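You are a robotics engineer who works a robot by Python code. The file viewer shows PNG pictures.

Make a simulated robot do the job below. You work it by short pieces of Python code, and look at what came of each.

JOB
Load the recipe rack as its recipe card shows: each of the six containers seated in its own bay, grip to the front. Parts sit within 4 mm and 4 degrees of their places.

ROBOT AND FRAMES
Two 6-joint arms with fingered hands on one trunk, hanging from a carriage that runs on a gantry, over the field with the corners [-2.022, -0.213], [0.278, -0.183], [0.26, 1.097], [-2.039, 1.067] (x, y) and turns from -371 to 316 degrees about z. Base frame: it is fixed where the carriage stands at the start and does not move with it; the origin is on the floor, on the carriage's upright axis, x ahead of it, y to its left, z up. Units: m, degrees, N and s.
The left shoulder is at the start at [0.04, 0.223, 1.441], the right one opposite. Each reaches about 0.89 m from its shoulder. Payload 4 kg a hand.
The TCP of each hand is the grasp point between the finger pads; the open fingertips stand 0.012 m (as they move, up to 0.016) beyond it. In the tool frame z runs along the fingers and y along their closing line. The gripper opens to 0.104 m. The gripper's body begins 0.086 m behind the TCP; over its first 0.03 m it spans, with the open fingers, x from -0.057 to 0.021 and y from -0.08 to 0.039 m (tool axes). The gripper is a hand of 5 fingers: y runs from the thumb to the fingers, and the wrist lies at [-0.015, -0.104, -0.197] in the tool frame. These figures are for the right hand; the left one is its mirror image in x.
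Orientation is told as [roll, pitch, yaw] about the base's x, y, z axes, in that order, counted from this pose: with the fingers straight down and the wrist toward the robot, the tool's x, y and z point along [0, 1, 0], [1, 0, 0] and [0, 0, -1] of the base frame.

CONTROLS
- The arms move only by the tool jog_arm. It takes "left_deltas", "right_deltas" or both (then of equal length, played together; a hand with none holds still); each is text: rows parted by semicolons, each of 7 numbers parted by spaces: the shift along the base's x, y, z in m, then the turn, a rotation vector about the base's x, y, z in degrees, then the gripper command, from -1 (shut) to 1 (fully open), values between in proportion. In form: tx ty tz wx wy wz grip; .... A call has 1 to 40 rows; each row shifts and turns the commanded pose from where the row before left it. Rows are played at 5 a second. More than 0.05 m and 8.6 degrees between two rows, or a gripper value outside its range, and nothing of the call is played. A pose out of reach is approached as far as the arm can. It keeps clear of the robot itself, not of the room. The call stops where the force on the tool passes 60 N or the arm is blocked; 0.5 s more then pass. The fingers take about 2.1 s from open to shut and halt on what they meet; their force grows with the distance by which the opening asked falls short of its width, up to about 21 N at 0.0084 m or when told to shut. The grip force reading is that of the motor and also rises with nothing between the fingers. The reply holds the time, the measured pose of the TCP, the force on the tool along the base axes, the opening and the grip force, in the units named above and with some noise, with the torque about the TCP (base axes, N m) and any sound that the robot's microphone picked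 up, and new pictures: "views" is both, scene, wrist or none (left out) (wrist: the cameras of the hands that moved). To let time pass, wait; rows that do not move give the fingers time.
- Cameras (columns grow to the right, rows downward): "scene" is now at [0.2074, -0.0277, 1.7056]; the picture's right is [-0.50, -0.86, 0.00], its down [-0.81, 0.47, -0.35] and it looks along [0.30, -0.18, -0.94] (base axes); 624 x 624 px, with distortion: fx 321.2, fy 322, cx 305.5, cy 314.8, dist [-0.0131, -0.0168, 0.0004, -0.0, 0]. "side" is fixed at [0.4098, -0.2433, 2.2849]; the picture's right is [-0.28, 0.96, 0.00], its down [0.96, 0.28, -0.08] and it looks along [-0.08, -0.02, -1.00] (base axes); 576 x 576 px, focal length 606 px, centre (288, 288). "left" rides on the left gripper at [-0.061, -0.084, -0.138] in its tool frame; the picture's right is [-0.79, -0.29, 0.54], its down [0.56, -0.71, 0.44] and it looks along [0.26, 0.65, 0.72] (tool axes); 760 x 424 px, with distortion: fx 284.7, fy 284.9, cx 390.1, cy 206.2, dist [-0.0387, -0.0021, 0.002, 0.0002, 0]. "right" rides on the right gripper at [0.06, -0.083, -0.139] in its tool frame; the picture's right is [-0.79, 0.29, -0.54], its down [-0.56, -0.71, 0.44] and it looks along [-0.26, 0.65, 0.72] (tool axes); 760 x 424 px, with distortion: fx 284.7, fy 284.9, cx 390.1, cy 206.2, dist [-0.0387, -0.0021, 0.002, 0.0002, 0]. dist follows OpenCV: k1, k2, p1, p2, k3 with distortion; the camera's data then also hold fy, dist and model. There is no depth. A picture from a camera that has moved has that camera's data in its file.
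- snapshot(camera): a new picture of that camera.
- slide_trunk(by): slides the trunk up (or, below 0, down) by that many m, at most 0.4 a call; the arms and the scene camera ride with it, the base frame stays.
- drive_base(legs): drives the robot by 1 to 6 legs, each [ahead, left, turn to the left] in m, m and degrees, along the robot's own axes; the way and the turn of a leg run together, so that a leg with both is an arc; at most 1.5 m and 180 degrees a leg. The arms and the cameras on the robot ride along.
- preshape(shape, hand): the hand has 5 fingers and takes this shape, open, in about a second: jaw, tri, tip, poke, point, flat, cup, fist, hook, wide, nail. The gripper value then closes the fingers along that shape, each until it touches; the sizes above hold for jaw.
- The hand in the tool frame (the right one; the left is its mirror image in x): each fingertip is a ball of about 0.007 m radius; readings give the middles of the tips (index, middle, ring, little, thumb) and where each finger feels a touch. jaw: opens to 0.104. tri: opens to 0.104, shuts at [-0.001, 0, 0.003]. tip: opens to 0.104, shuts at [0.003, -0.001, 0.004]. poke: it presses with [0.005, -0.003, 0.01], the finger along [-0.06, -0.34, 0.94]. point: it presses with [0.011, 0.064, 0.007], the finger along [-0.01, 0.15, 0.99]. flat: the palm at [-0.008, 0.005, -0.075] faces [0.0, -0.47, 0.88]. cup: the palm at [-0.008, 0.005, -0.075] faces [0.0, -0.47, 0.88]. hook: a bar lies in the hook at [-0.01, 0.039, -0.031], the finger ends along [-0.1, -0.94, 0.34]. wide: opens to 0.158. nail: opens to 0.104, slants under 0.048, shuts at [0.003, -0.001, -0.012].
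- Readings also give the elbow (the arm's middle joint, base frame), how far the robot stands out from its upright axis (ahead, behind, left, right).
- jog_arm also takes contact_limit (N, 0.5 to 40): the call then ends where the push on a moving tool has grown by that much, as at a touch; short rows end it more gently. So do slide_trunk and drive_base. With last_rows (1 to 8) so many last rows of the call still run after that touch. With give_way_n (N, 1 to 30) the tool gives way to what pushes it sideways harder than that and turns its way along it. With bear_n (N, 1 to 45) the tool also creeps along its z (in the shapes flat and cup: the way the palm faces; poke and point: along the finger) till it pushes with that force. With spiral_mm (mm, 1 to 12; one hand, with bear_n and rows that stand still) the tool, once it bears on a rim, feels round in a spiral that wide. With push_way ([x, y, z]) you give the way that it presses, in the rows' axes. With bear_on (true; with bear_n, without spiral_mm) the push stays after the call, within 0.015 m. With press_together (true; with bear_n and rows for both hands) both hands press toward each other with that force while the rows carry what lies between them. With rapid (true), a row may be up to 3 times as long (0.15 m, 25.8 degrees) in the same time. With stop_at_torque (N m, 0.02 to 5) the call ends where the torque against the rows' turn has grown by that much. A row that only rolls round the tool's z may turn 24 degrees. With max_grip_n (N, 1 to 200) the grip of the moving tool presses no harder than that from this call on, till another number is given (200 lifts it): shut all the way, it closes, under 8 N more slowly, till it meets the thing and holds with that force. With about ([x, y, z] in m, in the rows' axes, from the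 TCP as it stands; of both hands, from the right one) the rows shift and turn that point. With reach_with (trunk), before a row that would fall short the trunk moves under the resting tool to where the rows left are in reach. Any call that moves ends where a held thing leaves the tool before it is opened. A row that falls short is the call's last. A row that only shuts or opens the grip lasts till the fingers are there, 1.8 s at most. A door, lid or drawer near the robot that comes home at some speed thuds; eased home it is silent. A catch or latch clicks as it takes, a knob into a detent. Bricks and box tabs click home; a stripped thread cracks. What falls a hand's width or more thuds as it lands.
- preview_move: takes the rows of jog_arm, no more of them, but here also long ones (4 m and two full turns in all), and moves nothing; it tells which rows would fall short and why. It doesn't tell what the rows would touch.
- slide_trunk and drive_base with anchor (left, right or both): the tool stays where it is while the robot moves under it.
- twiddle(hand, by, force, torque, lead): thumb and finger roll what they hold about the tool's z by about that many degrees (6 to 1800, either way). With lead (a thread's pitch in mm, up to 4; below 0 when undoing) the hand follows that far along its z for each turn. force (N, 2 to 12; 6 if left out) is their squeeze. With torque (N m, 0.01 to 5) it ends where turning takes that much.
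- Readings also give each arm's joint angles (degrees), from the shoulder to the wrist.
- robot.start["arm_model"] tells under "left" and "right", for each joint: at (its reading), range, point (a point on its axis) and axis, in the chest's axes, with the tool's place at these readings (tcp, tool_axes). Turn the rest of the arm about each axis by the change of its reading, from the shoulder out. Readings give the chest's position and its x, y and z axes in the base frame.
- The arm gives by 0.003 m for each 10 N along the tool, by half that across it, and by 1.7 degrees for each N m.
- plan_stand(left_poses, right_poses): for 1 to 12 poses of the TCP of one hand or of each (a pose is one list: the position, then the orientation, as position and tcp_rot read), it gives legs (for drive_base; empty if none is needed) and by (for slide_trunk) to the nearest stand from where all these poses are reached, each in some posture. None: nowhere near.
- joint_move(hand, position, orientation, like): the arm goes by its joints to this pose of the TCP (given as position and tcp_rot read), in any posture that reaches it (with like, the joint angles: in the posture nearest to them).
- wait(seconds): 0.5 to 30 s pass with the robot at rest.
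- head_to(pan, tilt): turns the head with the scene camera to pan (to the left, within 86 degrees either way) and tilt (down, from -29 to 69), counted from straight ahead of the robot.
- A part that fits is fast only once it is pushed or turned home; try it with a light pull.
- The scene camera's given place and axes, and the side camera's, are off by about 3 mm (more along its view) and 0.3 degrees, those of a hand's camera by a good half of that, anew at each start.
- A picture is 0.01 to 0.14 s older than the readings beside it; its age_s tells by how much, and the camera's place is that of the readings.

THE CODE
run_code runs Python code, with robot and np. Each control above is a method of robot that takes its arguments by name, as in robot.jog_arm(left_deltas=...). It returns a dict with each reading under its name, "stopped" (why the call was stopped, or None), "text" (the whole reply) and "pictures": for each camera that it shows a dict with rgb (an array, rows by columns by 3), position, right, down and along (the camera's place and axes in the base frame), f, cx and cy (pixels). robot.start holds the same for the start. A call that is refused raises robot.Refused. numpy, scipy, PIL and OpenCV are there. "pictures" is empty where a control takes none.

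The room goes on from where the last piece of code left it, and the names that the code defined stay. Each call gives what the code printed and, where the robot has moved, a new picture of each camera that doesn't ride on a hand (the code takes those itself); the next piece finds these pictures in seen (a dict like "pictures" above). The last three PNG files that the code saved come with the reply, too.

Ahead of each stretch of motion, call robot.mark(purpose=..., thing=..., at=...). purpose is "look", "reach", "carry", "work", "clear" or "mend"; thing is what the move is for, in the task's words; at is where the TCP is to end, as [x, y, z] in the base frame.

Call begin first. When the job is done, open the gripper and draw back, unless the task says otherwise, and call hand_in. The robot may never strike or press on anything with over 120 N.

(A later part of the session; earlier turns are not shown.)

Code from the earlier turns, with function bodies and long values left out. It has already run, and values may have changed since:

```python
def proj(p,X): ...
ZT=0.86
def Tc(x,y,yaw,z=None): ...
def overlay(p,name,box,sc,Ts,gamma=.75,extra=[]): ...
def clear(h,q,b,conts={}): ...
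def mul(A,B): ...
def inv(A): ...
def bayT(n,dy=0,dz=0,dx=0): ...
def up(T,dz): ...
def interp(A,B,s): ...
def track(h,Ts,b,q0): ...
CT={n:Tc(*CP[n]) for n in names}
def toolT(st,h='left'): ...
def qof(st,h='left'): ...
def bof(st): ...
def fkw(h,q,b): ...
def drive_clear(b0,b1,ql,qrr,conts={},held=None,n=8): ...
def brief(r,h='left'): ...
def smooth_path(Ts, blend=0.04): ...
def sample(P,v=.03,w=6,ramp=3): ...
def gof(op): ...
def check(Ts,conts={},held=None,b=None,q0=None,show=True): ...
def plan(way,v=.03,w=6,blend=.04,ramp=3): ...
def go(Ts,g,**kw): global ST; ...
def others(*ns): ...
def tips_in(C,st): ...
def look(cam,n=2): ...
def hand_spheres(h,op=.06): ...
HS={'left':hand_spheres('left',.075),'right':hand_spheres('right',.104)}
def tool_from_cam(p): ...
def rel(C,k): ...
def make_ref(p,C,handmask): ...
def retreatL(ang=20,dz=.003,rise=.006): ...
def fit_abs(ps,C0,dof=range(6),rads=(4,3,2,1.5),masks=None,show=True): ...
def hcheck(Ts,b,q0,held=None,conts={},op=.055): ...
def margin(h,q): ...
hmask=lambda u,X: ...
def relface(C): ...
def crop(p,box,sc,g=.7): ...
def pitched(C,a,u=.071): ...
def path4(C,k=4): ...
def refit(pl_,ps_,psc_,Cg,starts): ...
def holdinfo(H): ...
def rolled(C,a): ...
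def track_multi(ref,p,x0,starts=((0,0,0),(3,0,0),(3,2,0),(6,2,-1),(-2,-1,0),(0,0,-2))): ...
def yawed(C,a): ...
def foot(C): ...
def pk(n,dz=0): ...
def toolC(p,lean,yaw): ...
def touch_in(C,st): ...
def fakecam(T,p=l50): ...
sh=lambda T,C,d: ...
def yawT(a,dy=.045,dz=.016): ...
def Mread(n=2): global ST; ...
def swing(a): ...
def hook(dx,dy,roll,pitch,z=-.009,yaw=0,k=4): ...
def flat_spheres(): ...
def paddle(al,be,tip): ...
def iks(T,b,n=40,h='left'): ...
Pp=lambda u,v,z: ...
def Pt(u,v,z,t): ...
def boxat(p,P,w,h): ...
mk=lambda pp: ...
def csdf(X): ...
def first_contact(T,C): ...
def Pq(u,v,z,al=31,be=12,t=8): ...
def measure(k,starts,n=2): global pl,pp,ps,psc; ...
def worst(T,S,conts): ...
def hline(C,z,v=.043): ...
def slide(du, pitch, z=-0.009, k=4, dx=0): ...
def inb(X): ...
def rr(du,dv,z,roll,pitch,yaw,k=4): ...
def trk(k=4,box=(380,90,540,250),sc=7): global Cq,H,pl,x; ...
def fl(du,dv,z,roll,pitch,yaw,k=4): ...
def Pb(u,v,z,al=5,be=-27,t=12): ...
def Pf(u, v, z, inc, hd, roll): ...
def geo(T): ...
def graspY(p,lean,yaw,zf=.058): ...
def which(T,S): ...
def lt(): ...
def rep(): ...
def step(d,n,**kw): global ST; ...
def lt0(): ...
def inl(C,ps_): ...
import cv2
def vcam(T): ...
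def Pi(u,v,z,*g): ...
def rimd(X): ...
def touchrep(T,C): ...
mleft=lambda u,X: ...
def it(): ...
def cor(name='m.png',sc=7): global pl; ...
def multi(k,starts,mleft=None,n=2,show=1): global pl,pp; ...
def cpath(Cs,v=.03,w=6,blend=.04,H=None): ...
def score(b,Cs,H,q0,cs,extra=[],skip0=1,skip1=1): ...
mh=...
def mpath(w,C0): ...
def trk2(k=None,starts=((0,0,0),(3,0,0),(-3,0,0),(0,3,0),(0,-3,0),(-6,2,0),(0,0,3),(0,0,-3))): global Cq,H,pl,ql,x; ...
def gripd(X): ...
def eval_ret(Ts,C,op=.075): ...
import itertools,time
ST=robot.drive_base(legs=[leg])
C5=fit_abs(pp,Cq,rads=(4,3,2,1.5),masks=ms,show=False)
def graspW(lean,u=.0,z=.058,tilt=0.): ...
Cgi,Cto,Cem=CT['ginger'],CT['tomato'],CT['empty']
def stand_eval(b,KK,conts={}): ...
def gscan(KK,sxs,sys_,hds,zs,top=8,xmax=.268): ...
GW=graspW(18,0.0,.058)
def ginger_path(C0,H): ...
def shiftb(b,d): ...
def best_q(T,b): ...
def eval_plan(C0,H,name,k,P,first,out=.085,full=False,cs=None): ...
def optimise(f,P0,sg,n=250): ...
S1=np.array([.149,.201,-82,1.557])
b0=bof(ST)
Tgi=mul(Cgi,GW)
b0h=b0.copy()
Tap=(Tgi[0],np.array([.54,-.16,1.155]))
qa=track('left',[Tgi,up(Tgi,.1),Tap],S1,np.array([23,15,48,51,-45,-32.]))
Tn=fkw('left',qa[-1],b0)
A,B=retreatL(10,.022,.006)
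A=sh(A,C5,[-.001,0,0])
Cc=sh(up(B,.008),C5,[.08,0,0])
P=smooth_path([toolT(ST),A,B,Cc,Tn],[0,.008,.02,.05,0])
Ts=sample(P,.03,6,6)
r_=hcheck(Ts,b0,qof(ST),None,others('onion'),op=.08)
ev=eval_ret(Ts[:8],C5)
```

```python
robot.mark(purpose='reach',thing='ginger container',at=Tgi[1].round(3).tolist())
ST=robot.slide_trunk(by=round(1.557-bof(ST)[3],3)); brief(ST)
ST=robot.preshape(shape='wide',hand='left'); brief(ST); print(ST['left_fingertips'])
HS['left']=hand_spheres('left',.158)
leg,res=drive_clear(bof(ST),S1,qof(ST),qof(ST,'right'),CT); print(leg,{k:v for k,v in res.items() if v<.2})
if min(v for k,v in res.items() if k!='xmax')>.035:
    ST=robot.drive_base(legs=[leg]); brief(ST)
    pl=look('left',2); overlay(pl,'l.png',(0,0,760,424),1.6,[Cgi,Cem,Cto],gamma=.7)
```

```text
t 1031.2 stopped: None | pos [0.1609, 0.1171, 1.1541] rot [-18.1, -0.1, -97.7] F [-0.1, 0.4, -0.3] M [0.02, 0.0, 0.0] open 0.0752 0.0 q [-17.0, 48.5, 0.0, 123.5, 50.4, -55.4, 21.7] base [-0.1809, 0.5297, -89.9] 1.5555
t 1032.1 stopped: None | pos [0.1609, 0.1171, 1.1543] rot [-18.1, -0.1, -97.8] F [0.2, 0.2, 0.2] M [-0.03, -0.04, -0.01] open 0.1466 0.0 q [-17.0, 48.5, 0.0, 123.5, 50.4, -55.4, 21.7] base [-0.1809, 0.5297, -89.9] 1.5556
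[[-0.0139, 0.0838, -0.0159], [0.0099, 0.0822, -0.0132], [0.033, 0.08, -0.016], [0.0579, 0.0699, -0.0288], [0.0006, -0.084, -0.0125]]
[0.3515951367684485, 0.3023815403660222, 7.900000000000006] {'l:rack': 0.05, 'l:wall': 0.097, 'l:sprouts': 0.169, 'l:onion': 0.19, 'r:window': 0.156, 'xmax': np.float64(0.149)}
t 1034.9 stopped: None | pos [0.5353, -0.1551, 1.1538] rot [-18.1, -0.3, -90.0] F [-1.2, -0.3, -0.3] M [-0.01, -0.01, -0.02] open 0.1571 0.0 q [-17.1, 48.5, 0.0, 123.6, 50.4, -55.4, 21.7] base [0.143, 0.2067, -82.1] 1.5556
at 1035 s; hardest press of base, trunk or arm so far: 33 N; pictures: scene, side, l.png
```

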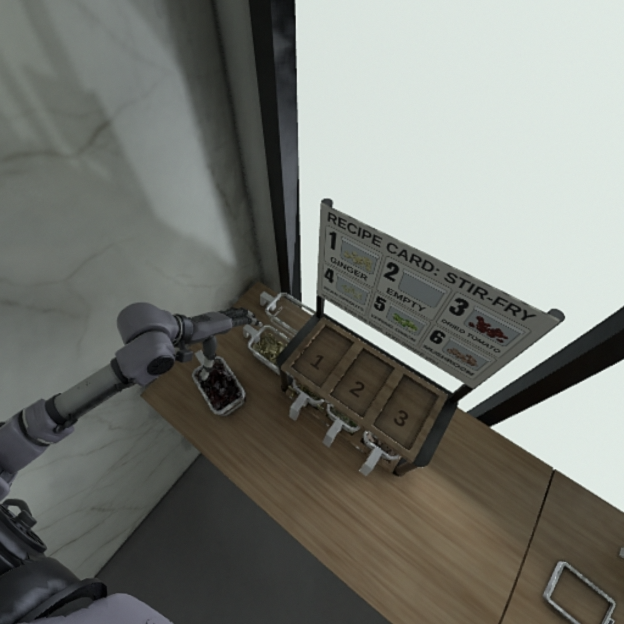

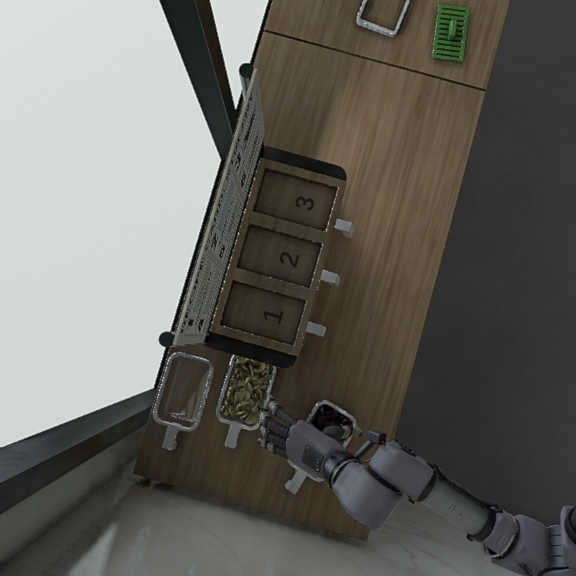

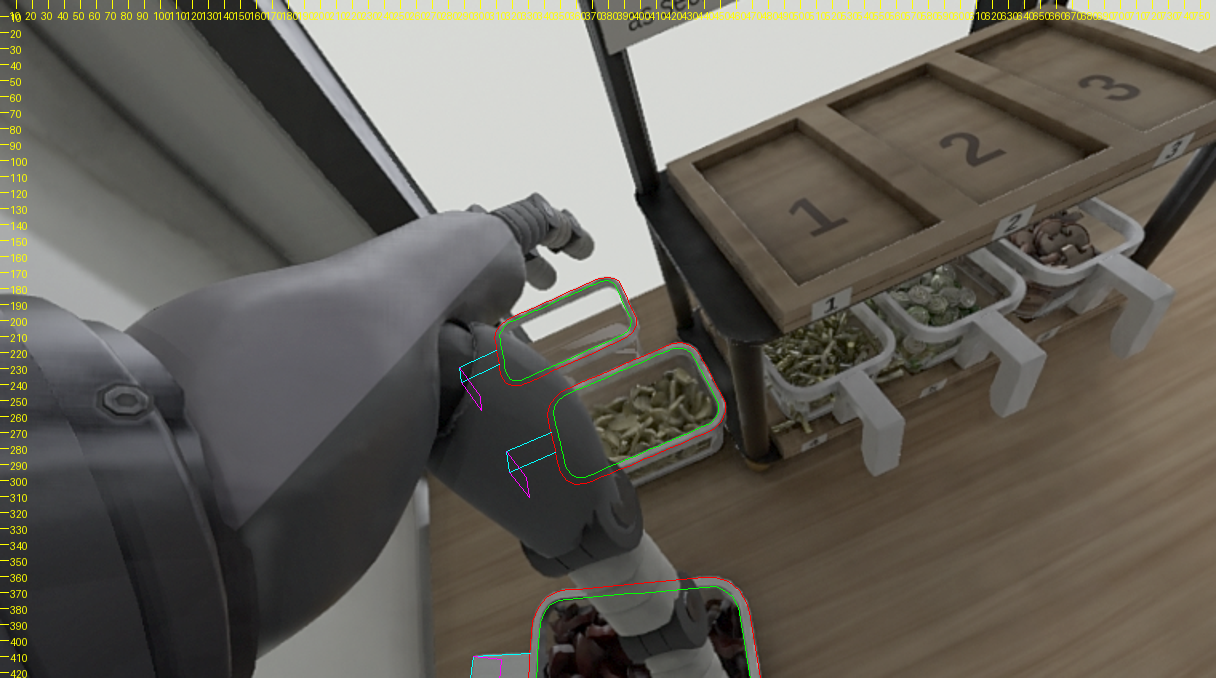

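```python
pl=look('left',4)
overlay(pl,'l.png',(400,0,760,220),3.3,[],gamma=.7,extra=[pk(1),pk(2),pk(3)])
overlay(pl,'l2.png',(440,180,600,310),7,[bayT(4,0,-.009)],gamma=.6,extra=[pk(4)])
print(ST['left_fingertips'])
```

```text
[[-0.0142, 0.0853, -0.0161], [0.0101, 0.0853, -0.0162], [0.0341, 0.0859, -0.0209], [0.0599, 0.0781, -0.04], [-0.0004, -0.0846, -0.0138]]
at 1035 s; hardest press of base, trunk or arm so far: 33 N; pictures: l.png, l2.png
```

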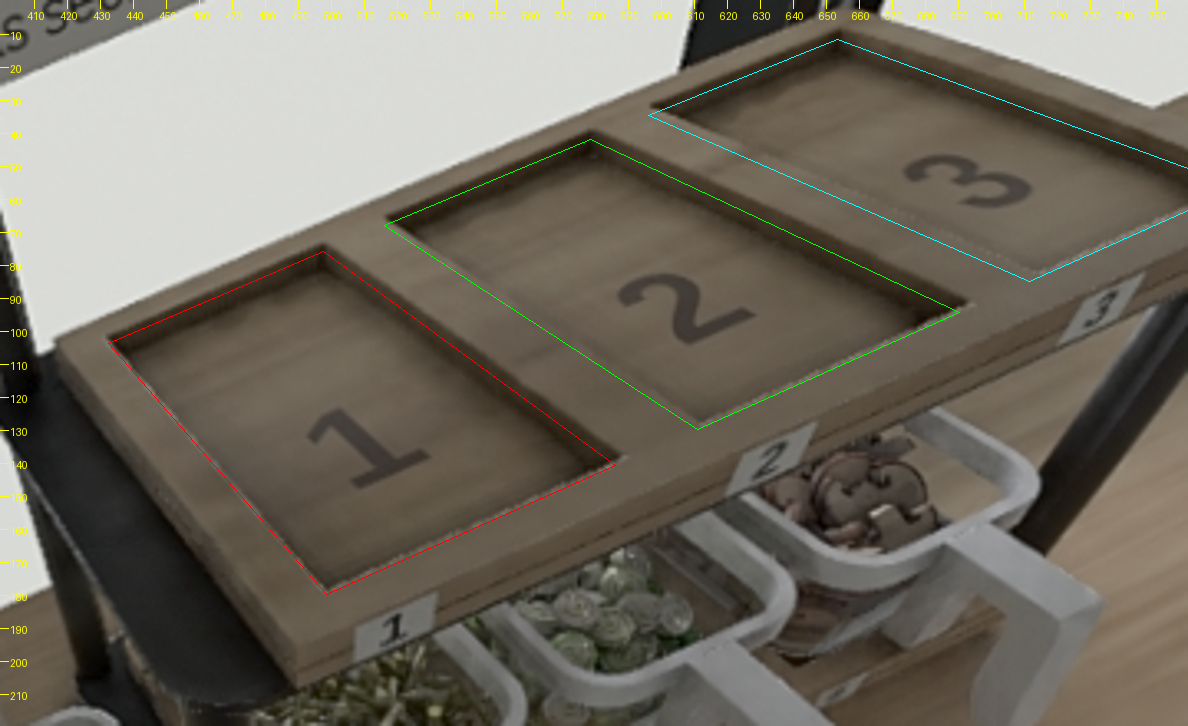

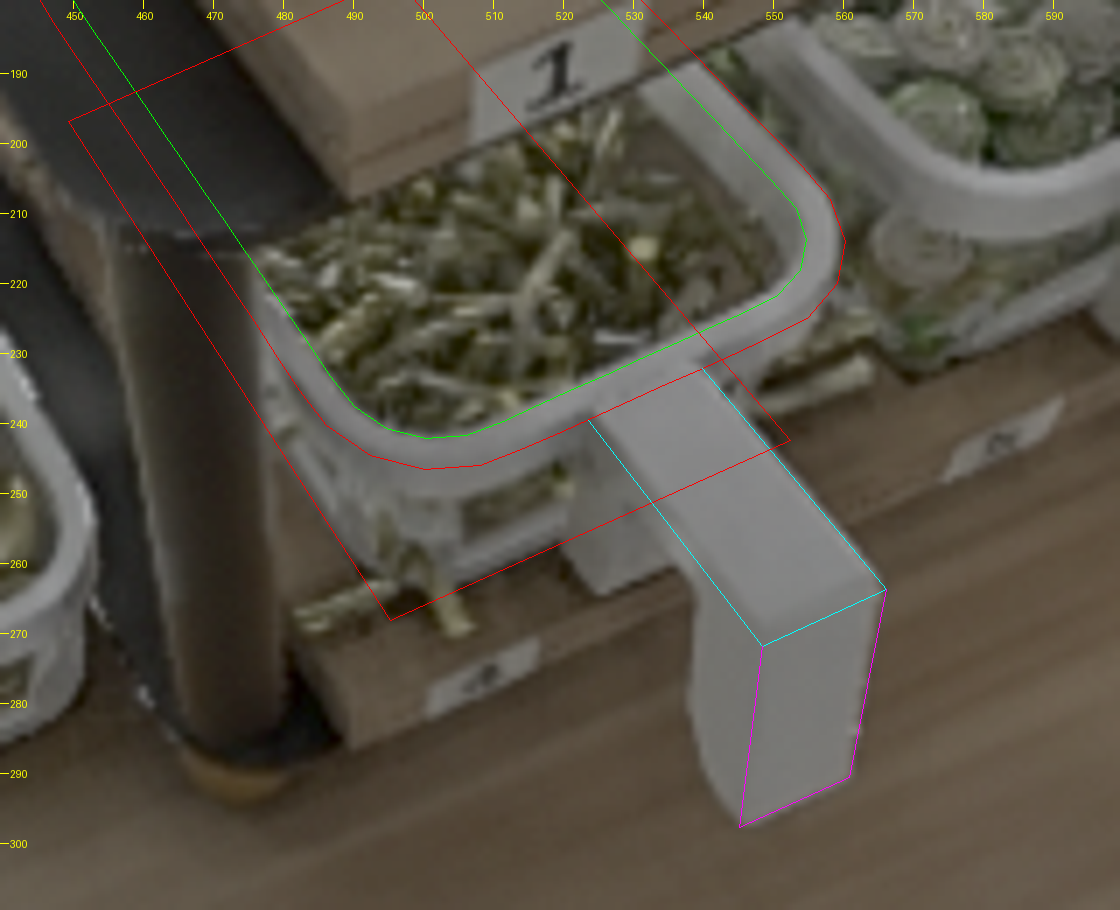

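```python
pp=[pl,look('scene',3),look('side',2)]
def handmask(p,op,S=None,grow=1.25):
    S=hand_spheres('left',op) if S is None else S
    T=tool_from_cam(p); X=S[:,:3]@T[0].T+T[1]; m=np.zeros((424,760),np.uint8)
    d=(X-p['position'])@p['along']; ok=(d>.02)&(np.linalg.norm(X-p['position'],axis=1)>S[:,3]*1.5)
    for u,dd,r in zip(proj(p,X[ok]),d[ok],S[ok,3]): cv2.circle(m,tuple(int(v) for v in np.clip(u,-3000,3000)),int(r*grow/dd*285),1,-1)
    return m
import cv2
HW=np.maximum(handmask(pl,.158),0)
mw=lambda u,X:HW[np.clip(u[:,1].round().astype(int),0,423),np.clip(u[:,0].round().astype(int),0,759)]==0
ms=mk(pp); m0=ms[0]; ms[0]=lambda u,X: mw(u,X)&m0(u,X)
for n in ('ginger','empty','tomato'):
    print(n,CT[n][1]); C=fit_abs(pp,CT[n],dof=[0,1,5],masks=ms); C=fit_abs(pp[:1],CT[n],dof=[0,1],masks=ms[:1])
from PIL import Image
im=pl['rgb'].copy(); im[HW>0]=(im[HW>0]*.6+[80,0,0]).astype(np.uint8); Image.fromarray(im).resize((1216,678)).save('m.png')
overlay(pl,'l.png',(330,160,480,320),6,[Cgi,Cem],gamma=.6)
```

```text
ginger [ 0.5518 -0.2963  0.8598]
abs fit inliers 566 of 693 pos [ 0.5519 -0.2968  0.8598] rpy [0.  0.  0.2]
abs fit inliers 176 of 189 pos [ 0.5523 -0.2967  0.8598] rpy [0.   0.   0.21]
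empty [ 0.594  -0.429   0.8598]
abs fit inliers 489 of 658 pos [ 0.5935 -0.4298  0.8598] rpy [0.  0.  1.4]
abs fit inliers 88 of 108 pos [ 0.5944 -0.4299  0.8598] rpy [0.   0.   1.09]
tomato [ 0.6102 -0.105   0.8598]
abs fit inliers 590 of 748 pos [ 0.61   -0.1053  0.8598] rpy [  0.     0.   -15.32]
abs fit inliers 54 of 66 pos [ 0.6098 -0.1056  0.8598] rpy [  0.     0.   -15.39]
at 1035 s; hardest press of base, trunk or arm so far: 33 N; pictures: m.png, l.png
```

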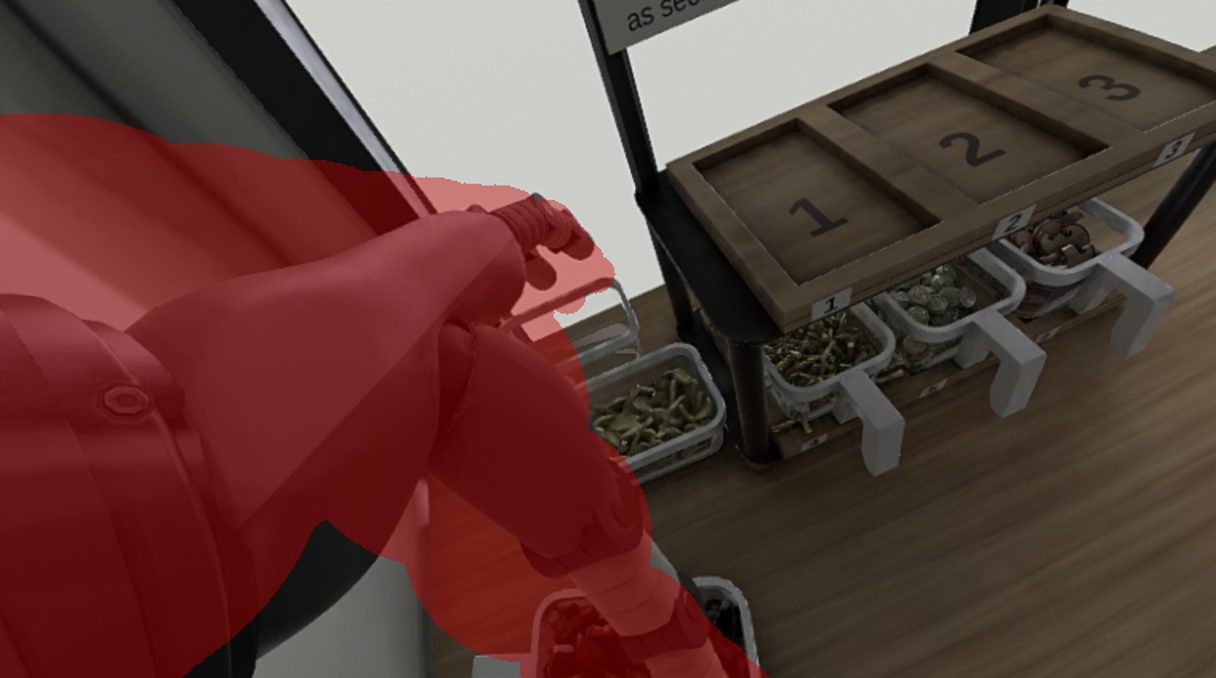

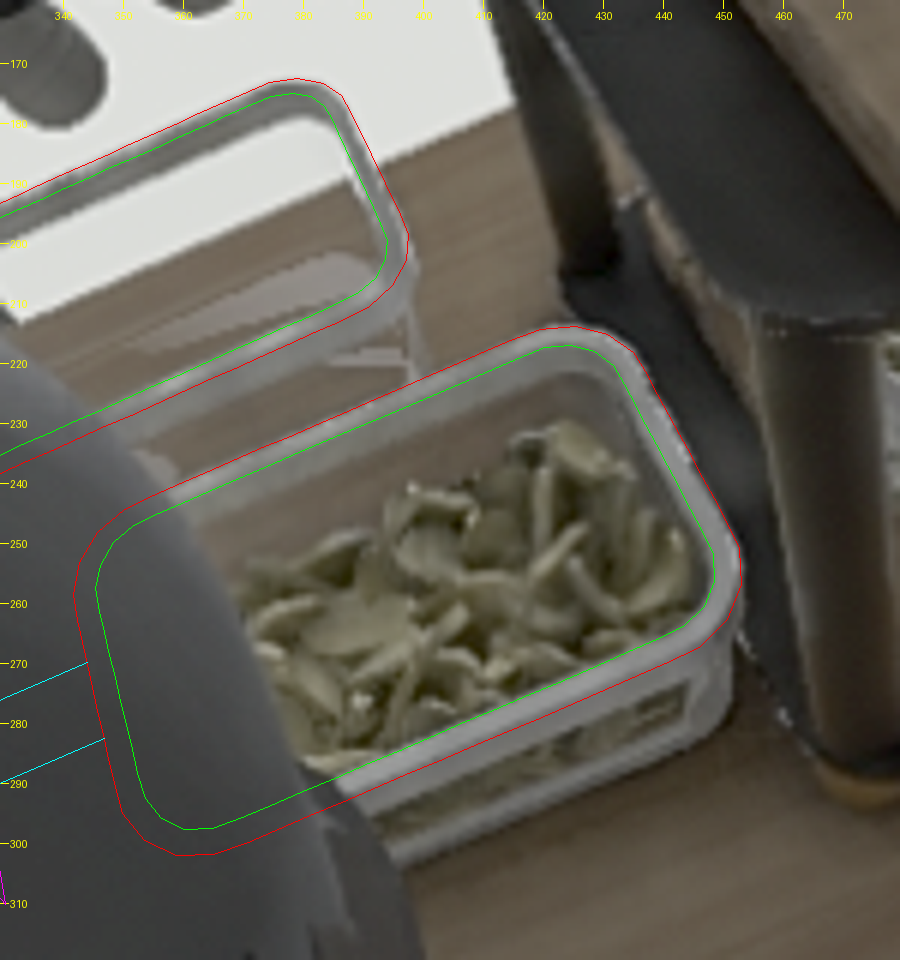

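```python
Cgi=Tc(.5521,-.2968,.2,ZT); Cem=Tc(.594,-.4298,1.3,ZT); Cto=Tc(.610,-.1053,-15.35,ZT); CT.update(ginger=Cgi,empty=Cem,tomato=Cto)
gw=lambda op:op/.158*2-1
GW=graspW(18,0.0,.059); Tgi=mul(Cgi,GW)
Ts=plan([(Tgi[0],Tgi[1]+[.008,0,.12]),up(Tgi,.045)],v=.035,w=5,blend=.06,ramp=3)
HS['left']=hand_spheres('left',.14); r_=check(Ts,others('ginger'))
print(clear('left',r_[0][-1],bof(ST),CT))
if min(r_[1].values())>.015:
    go(Ts,np.linspace(gw(.15),gw(.122),len(Ts)))
    print(ST['left_fingertips']); print(tips_in(Cgi,ST))
    pl=look('left',2); overlay(pl,'l.png',(200,0,640,424),2.4,[Cgi,Cem],gamma=.7)
```

```text
rows 11 margin 22 maxstep 9.1 end [ 19.  16.  61.  46. -52. -22.] {'rack': 0.057, 'tomato': 0.071, 'empty': 0.017}
{'rack': 0.05681500208064531, 'wall': 0.12435541154133073, 'window': 0.1481708014642562, 'table': 0.08989334791590137, 'sprouts': 0.10130788037024735, 'onion': 0.21819902885015835, 'mush': 0.3350901773300694, 'tomato': 0.0710591655554002, 'ginger': 0.027278981163447652, 'empty': 0.017276564641426184}
t 1037.6 stopped: None | pos [0.5547, -0.2979, 0.9663] rot [-18.1, 0.2, -89.9] F [-0.1, -0.2, -0.6] M [0.0, -0.02, 0.02] open 0.121 0.0 q [19.4, 16.8, 0.0, 61.1, 46.6, -52.0, -22.3] base [0.1433, 0.2064, -82.1] 1.5556
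    left joints allow a turn about the tool's z of: [30.0, -110.0]
   err mm [ 1.7 -1.1 -0.6] deg [ 0.2  0.1 -0.1]
[[-0.0114, 0.0619, -0.0006], [0.0103, 0.0659, -0.0023], [0.032, 0.0684, -0.0053], [0.0572, 0.0627, -0.0237], [-0.0003, -0.0591, 0.0]]
[[ -8.2 -63.  110.2]
 [ 13.  -67.  105.1]
 [ 34.5 -69.5 101.2]
 [ 64.2 -63.9 110.8]
 [  2.4  58.  106.6]]
at 1038 s; hardest press of base, trunk or arm so far: 33 N; pictures: scene, side, l.png
```

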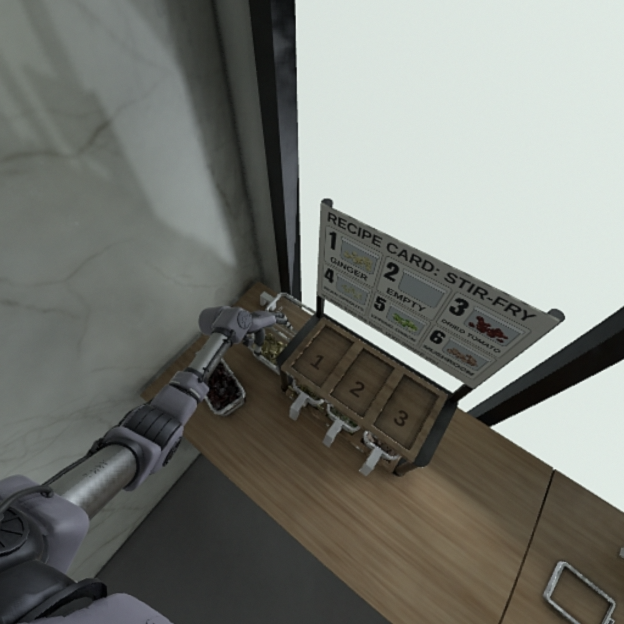

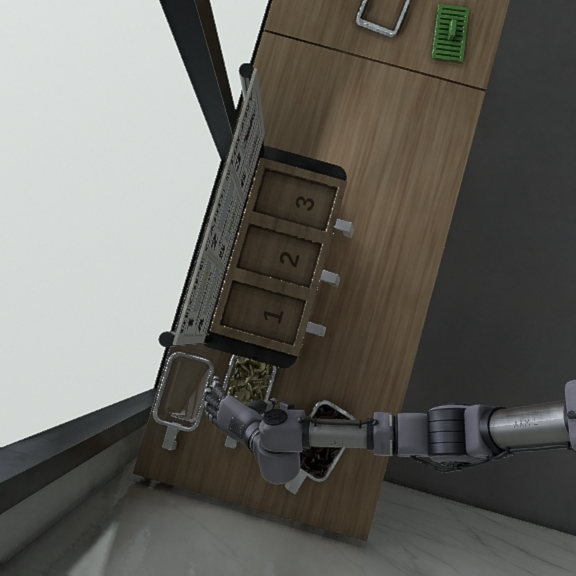

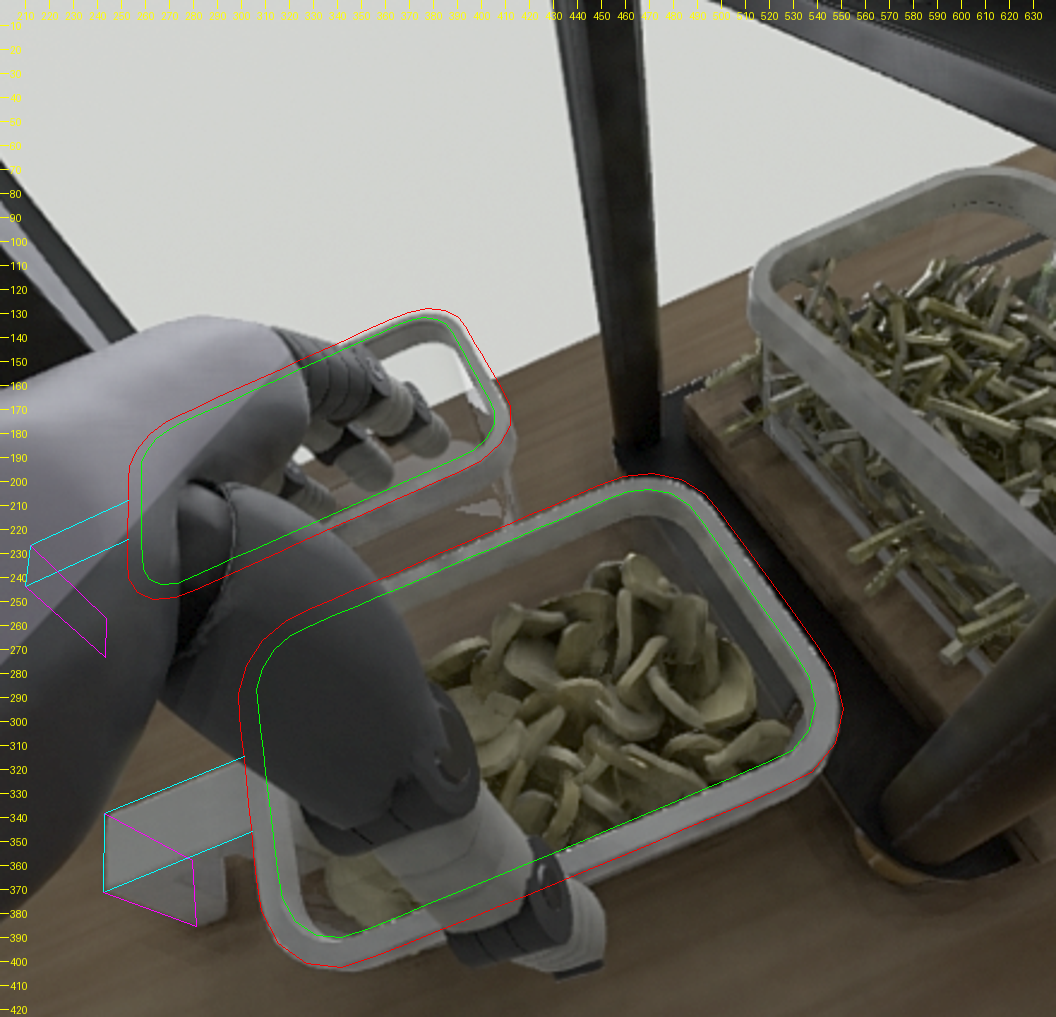

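```python
r=robot.snapshot(camera='left'); print([k for k in r.keys()]); print(r['text'][:600])
```

```text
['stopped', 'text', 'taken', 'pictures']
taken
at 1038 s; hardest press of base, trunk or arm so far: 33 N; pictures: none, as the robot has not moved
```

```python
def ball(p,c,r=.007):
    d=c-p['position']; d/=np.linalg.norm(d); a=np.cross(d,[0,0,1.]); a/=np.linalg.norm(a); b=np.cross(d,a); t=np.linspace(0,2*np.pi,25)
    return c+r*(np.outer(np.cos(t),a)+np.outer(np.sin(t),b))
pl=look('left',3); T=tool_from_cam(pl)
tips=np.array(ST['left_fingertips'])
ex=[ball(pl,T[0]@t+T[1]) for t in tips[[0,1,4]]]+[ball(pl,T[0]@np.array(t)+T[1]) for t in ([-.0118,.0675,-.003],[0,-.0675,-.002])]
overlay(pl,'l.png',(320,120,500,424),3.4,[],gamma=.7,extra=ex)
```

```text
at 1038 s; hardest press of base, trunk or arm so far: 33 N; pictures: l.png
```

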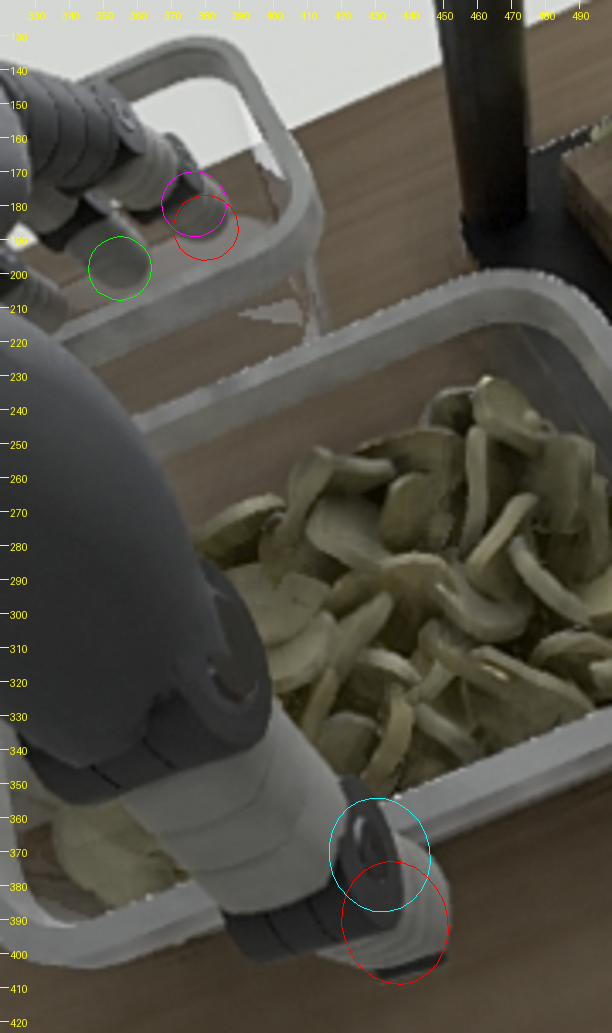

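```python
ST=robot.wait(seconds=.5); brief(ST); print(ST['left_fingertips'])
HW=handmask(pl,.122); C2=fit_abs([pl],Cgi,dof=[0,1,5],masks=[mw]); C3=fit_abs([pl],Cem,dof=[0,1],masks=[mw]); print(tips_in(C2,ST)); print(tips_in(C3,ST))
```

```text
t 1038.1 stopped: None | pos [0.5546, -0.2978, 0.9664] rot [-18.1, 0.2, -89.9] F [-0.9, 0.2, 0.7] M [0.01, -0.01, 0.03] open 0.1218 0.1 q [19.3, 16.8, 0.0, 61.2, 46.5, -52.0, -22.2] base [0.1433, 0.2064, -82.1] 1.5556
    left_mean force: [0.31, 0.19, 0.38]
    right_mean force: [-0.19, -0.44, -0.44]
[[-0.0108, 0.0676, -0.002], [0.0101, 0.0682, -0.0013], [0.032, 0.0684, -0.0053], [0.0572, 0.0627, -0.0237], [0.0, -0.0684, -0.0037]]
abs fit inliers 138 of 173 pos [ 0.5534 -0.2962  0.86  ] rpy [ 0.    0.   -0.21]
abs fit inliers 66 of 99 pos [ 0.5956 -0.4281  0.86  ] rpy [0.  0.  1.3]
[[ -8.  -69.3 111.4]
 [ 11.6 -69.8 104.3]
 [ 33.7 -69.8 101.3]
 [ 63.3 -64.  110.9]
 [  2.   66.8 110.2]]
[[-49.1  63.8 111.4]
 [-29.4  62.8 104.3]
 [ -7.4  62.1 101.3]
 [ 22.4  67.2 110.9]
 [-35.4 199.5 110.2]]
at 1038 s; hardest press of base, trunk or arm so far: 33 N; pictures: scene, side
```

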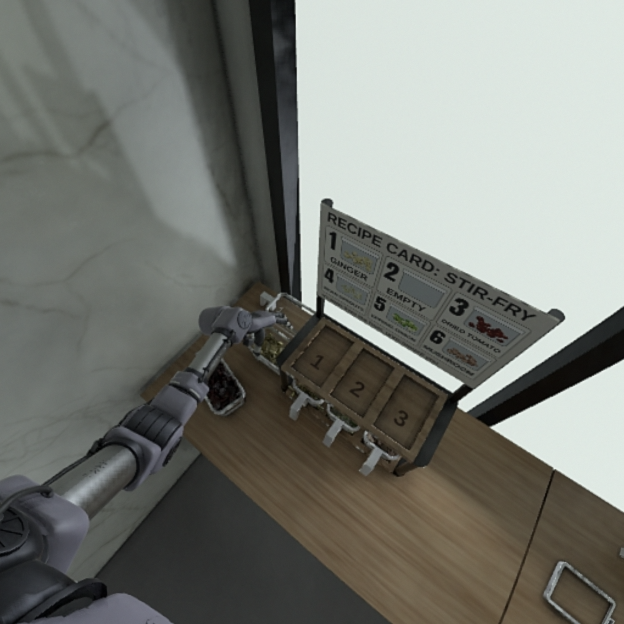

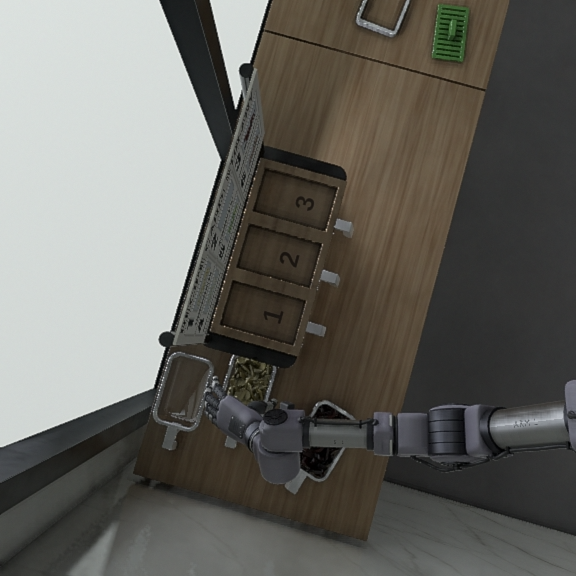

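```python
Cg=interp(Cgi,C2,.6); GW=graspW(18,0.0,.062); Tgi=mul(Cg,GW)
T1=sh(Tgi,Cg,[0,.003,0])
Ts=plan([up(T1,.03),T1],v=.012,w=3,blend=.01,ramp=1); print(len(Ts))
go(Ts,gw(.122),contact_limit=5)
print(tips_in(Cg,ST)); print(tips_in(C3,ST))
pl=look('left',2); overlay(pl,'l.png',(200,0,640,424),2.4,[Cg,C3],gamma=.7)
```

```text
5
t 1040.2 stopped: None | pos [0.5536, -0.2936, 0.9267] rot [-17.8, -0.1, -89.6] F [-0.6, -0.1, -0.1] M [-0.02, -0.01, -0.01] open 0.1218 0.1 q [22.9, 15.7, 0.0, 48.5, 51.3, -45.6, -31.8] base [0.1433, 0.2064, -82.1] 1.5556
    left joints allow a turn about the tool's z of: [10.0, -90.0]
   err mm [-0.2 -0.2  1.8] deg [-0.1  -0.2   0.45]
[[ -8.4 -64.8  72. ]
 [ 11.3 -65.3  65. ]
 [ 33.4 -65.3  62.1]
 [ 62.9 -59.4  71.9]
 [  1.3  71.2  70.1]]
[[-49.6  68.   72. ]
 [-30.   67.1  65. ]
 [ -7.9  66.5  62.1]
 [ 21.8  71.8  71.9]
 [-36.7 203.8  70.1]]
at 1040 s; hardest press of base, trunk or arm so far: 33 N; pictures: scene, side, l.png
```

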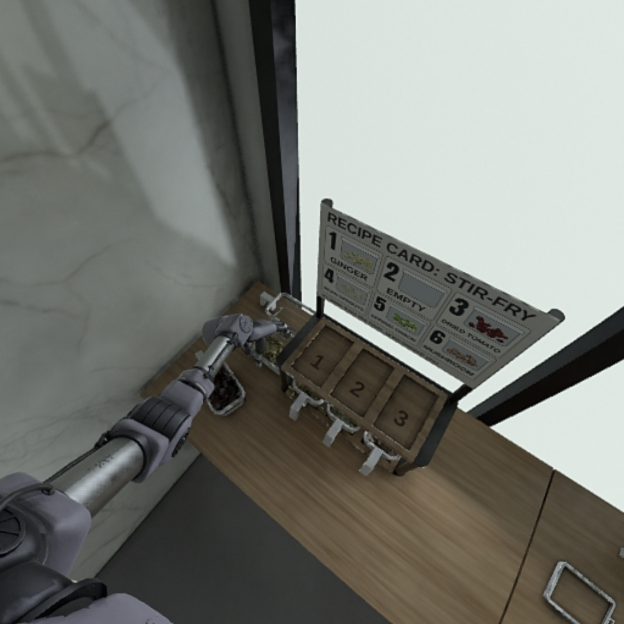

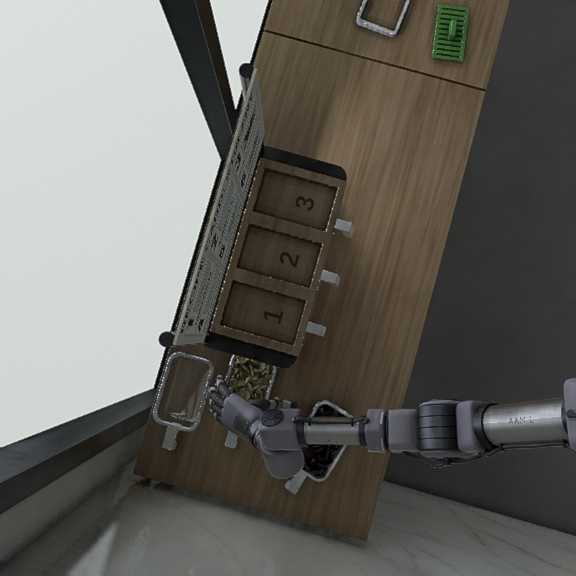

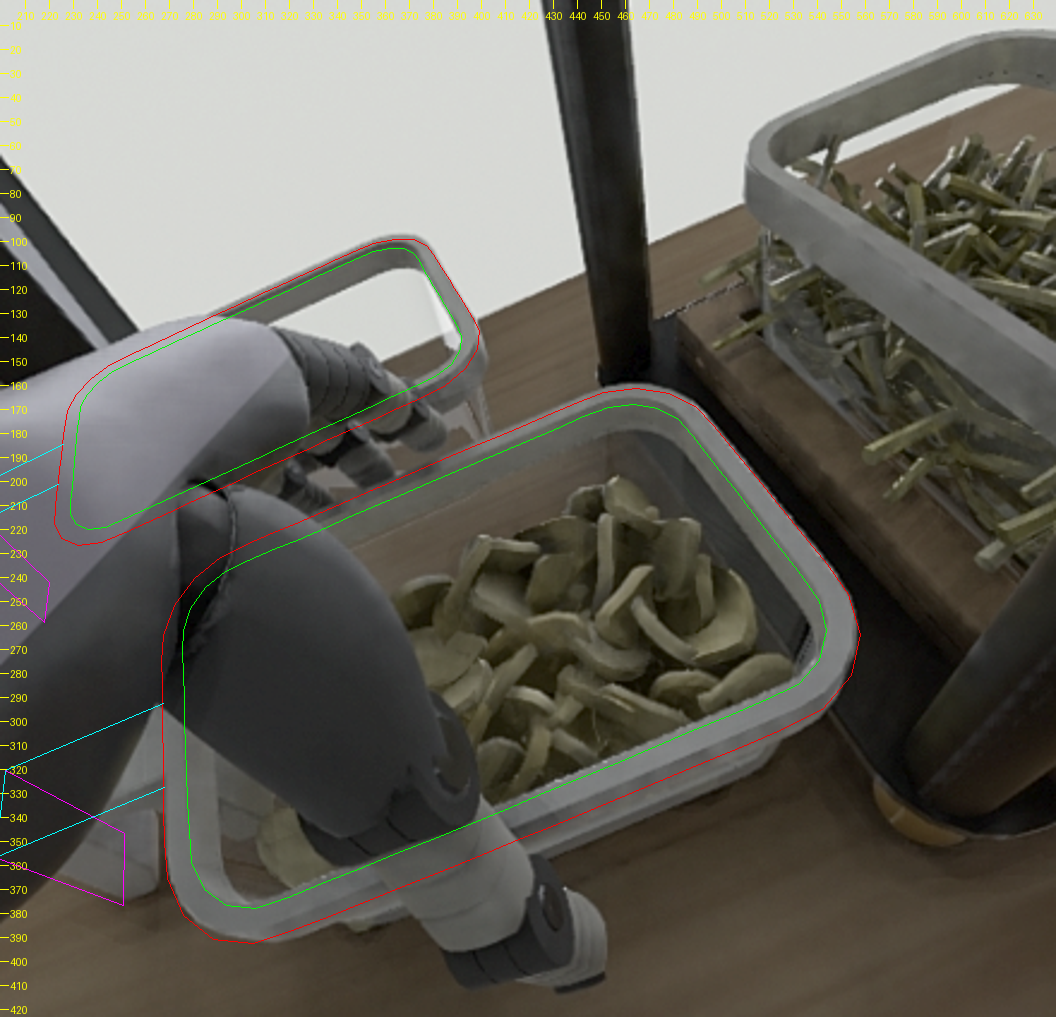

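```python
T=toolT(ST)
Ts=[sh(T,Cg,[0,-.003*min(1,(i+1)/4),-.005*min(1,(i+1)/2)]) for i in range(10)]
go(Ts,np.r_[np.linspace(gw(.120),gw(.098),5),[-1]*5])
print(ST['left_fingertips'])
pl=look('left',2); pp=[pl,look('scene',2),look('side',2)]; HW=handmask(pl,.104)
ms=mk(pp); m0=ms[0]; ms[0]=lambda u,X: mw(u,X)&m0(u,X)
Cq=fit_abs(pp,Cg,masks=ms); Cl=fit_abs([pl],Cg,masks=[mw]); print(tips_in(Cl,ST))
overlay(pl,'l.png',(200,0,640,424),2.4,[Cl,C3],gamma=.7)
```

```text
t 1043.5 stopped: None | pos [0.5558, -0.295, 0.9217] rot [-17.5, 0.0, -90.2] F [0.5, 4.7, 9.4] M [0.03, -0.18, -0.18] open 0.0969 19.7 q [24.7, 15.5, 0.0, 45.4, 51.8, -45.2, -34.1] base [0.1433, 0.2064, -82.1] 1.5558
    left_mean force: [0.47, 3.89, 8.09]
    left_touch: [[-0.0113, 0.0529, -0.008], [0.0096, 0.052, 0.0006], -, [0.0555, 0.0504, -0.0293], [-0.0003, -0.0509, -0.0111]]
    right_mean force: [-0.05, -0.14, -0.27]
    left joints allow a turn about the tool's z of: [10.0, -90.0]
   err mm [2.2 1.6 0. ] deg [ 0.1 -0.3 -0.6]
[[-0.0107, 0.0597, 0.0027], [0.0102, 0.0569, 0.0034], [0.0301, 0.0559, 0.0007], [0.0557, 0.0594, -0.0216], [-0.0013, -0.0584, 0.0037]]
abs fit inliers 302 of 511 pos [ 0.5523 -0.2972  0.8588] rpy [-0.04 -0.27  1.77]
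abs fit inliers 118 of 166 pos [ 0.5524 -0.297   0.8589] rpy [ 0.02 -0.24  1.72]
[[ -9.3 -57.3  63.5]
 [ 10.5 -55.2  56.5]
 [ 30.3 -54.9  53. ]
 [ 61.3 -59.4  66.4]
 [  3.3  60.4  59.6]]
at 1044 s; hardest press of base, trunk or arm so far: 33 N; pictures: scene, side, l.png
```

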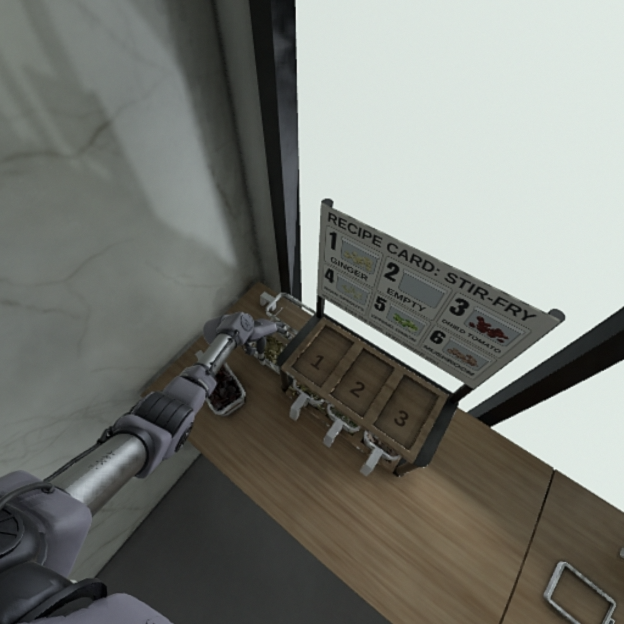

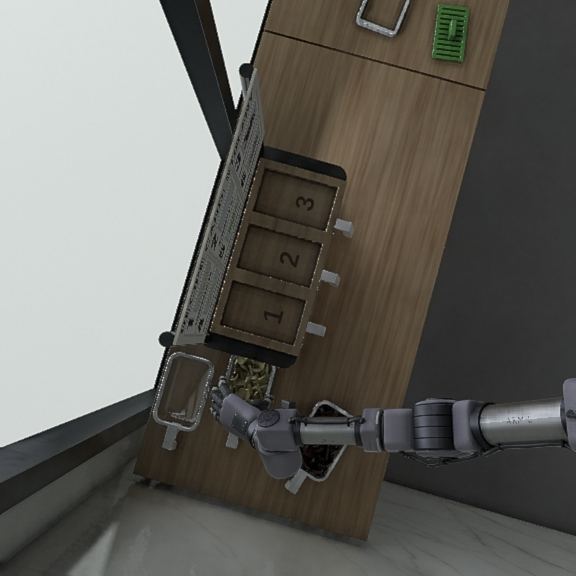

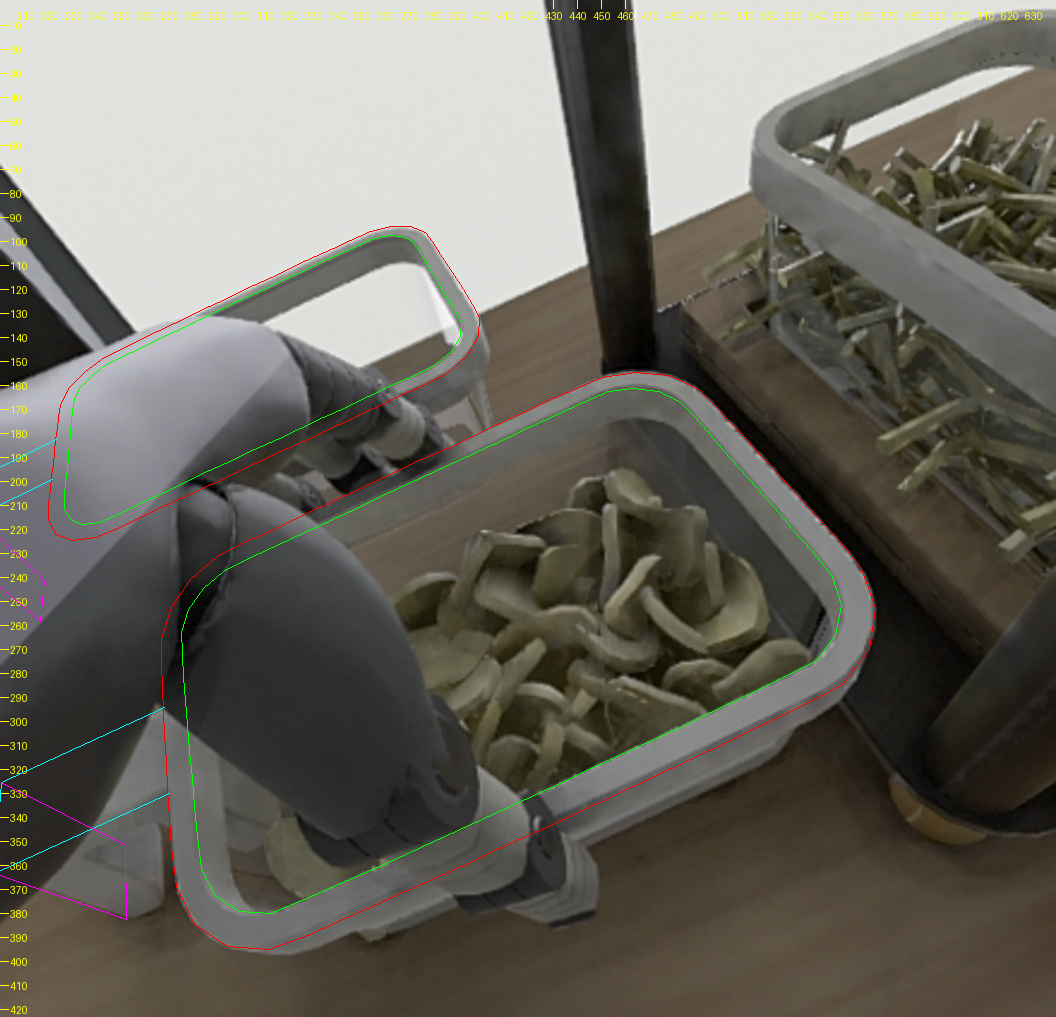

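```python
Cq=Cl; H=mul(inv(Cq),toolT(ST)); ref=make_ref(pl,Cq,HW); x=np.zeros(6); print(len(ref['idx']))
HS['left']=hand_spheres('left',.104); b0=bof(ST)
C1_=Tc(Cq[1][0]+.018,Cq[1][1]+.003,1.7,ZT+.05)
Cs=[Cq,Tc(Cq[1][0]+.004,Cq[1][1]+.001,1.7,ZT+.014),C1_]
Ts=cpath(Cs,.012,4,.01,H); r_=check(Ts,others('ginger'),H)
robot.mark(purpose='carry',thing='ginger container',at=mul(bayT(1,0,-.007),H)[1].round(3).tolist())
go(Ts,-1)
trk2()
overlay(pl,'l.png',(200,0,640,424),2.4,[Cq],gamma=.7)
```

```text
165
rows 7 margin 31 maxstep 3.5 end [ 20.  19.  61.  49. -53. -24.] {'rack': 0.046, 'table': 0.048, 'tomato': 0.076, 'empty': 0.013, 'c:rack': 0.005, 'c:table': 0.002, 'c:sprouts': 0.038, 'c:tomato': 0.078, 'c:empty': 0.03}
t 1045.5 stopped: None | pos [0.5711, -0.293, 0.9718] rot [-18.0, -0.3, -90.1] F [0.7, 0.5, -2.0] M [0.02, 0.0, 0.02] open 0.0977 20.9 q [19.4, 19.0, 0.0, 60.8, 49.5, -52.4, -24.0] base [0.1433, 0.2064, -82.1] 1.5557
    left_touch: [[-0.011, 0.0532, -0.0072], [0.0087, 0.0543, 0.0008], [0.0316, 0.0525, -0.0056], [0.0552, 0.0507, -0.0282], [-0.0009, -0.0493, -0.0097]]
    left joints allow a turn about the tool's z of: [30.0, -110.0]
   err mm [-3. -1. -1.] deg [-0.27  0.26  0.12]
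track: inliers 155 of 165 slip mm [-0.3 -1.7 -0.8] deg [-0.69  0.67  0.57]
p -0.7 yaw -87.5 lean -17.0 [0.0045 0.0036 0.0645]
[ 0.5657 -0.2979  0.9074] [-0.9  1.   2.4]
at 1045 s; hardest press of base, trunk or arm so far: 33 N; pictures: scene, side, l.png
```

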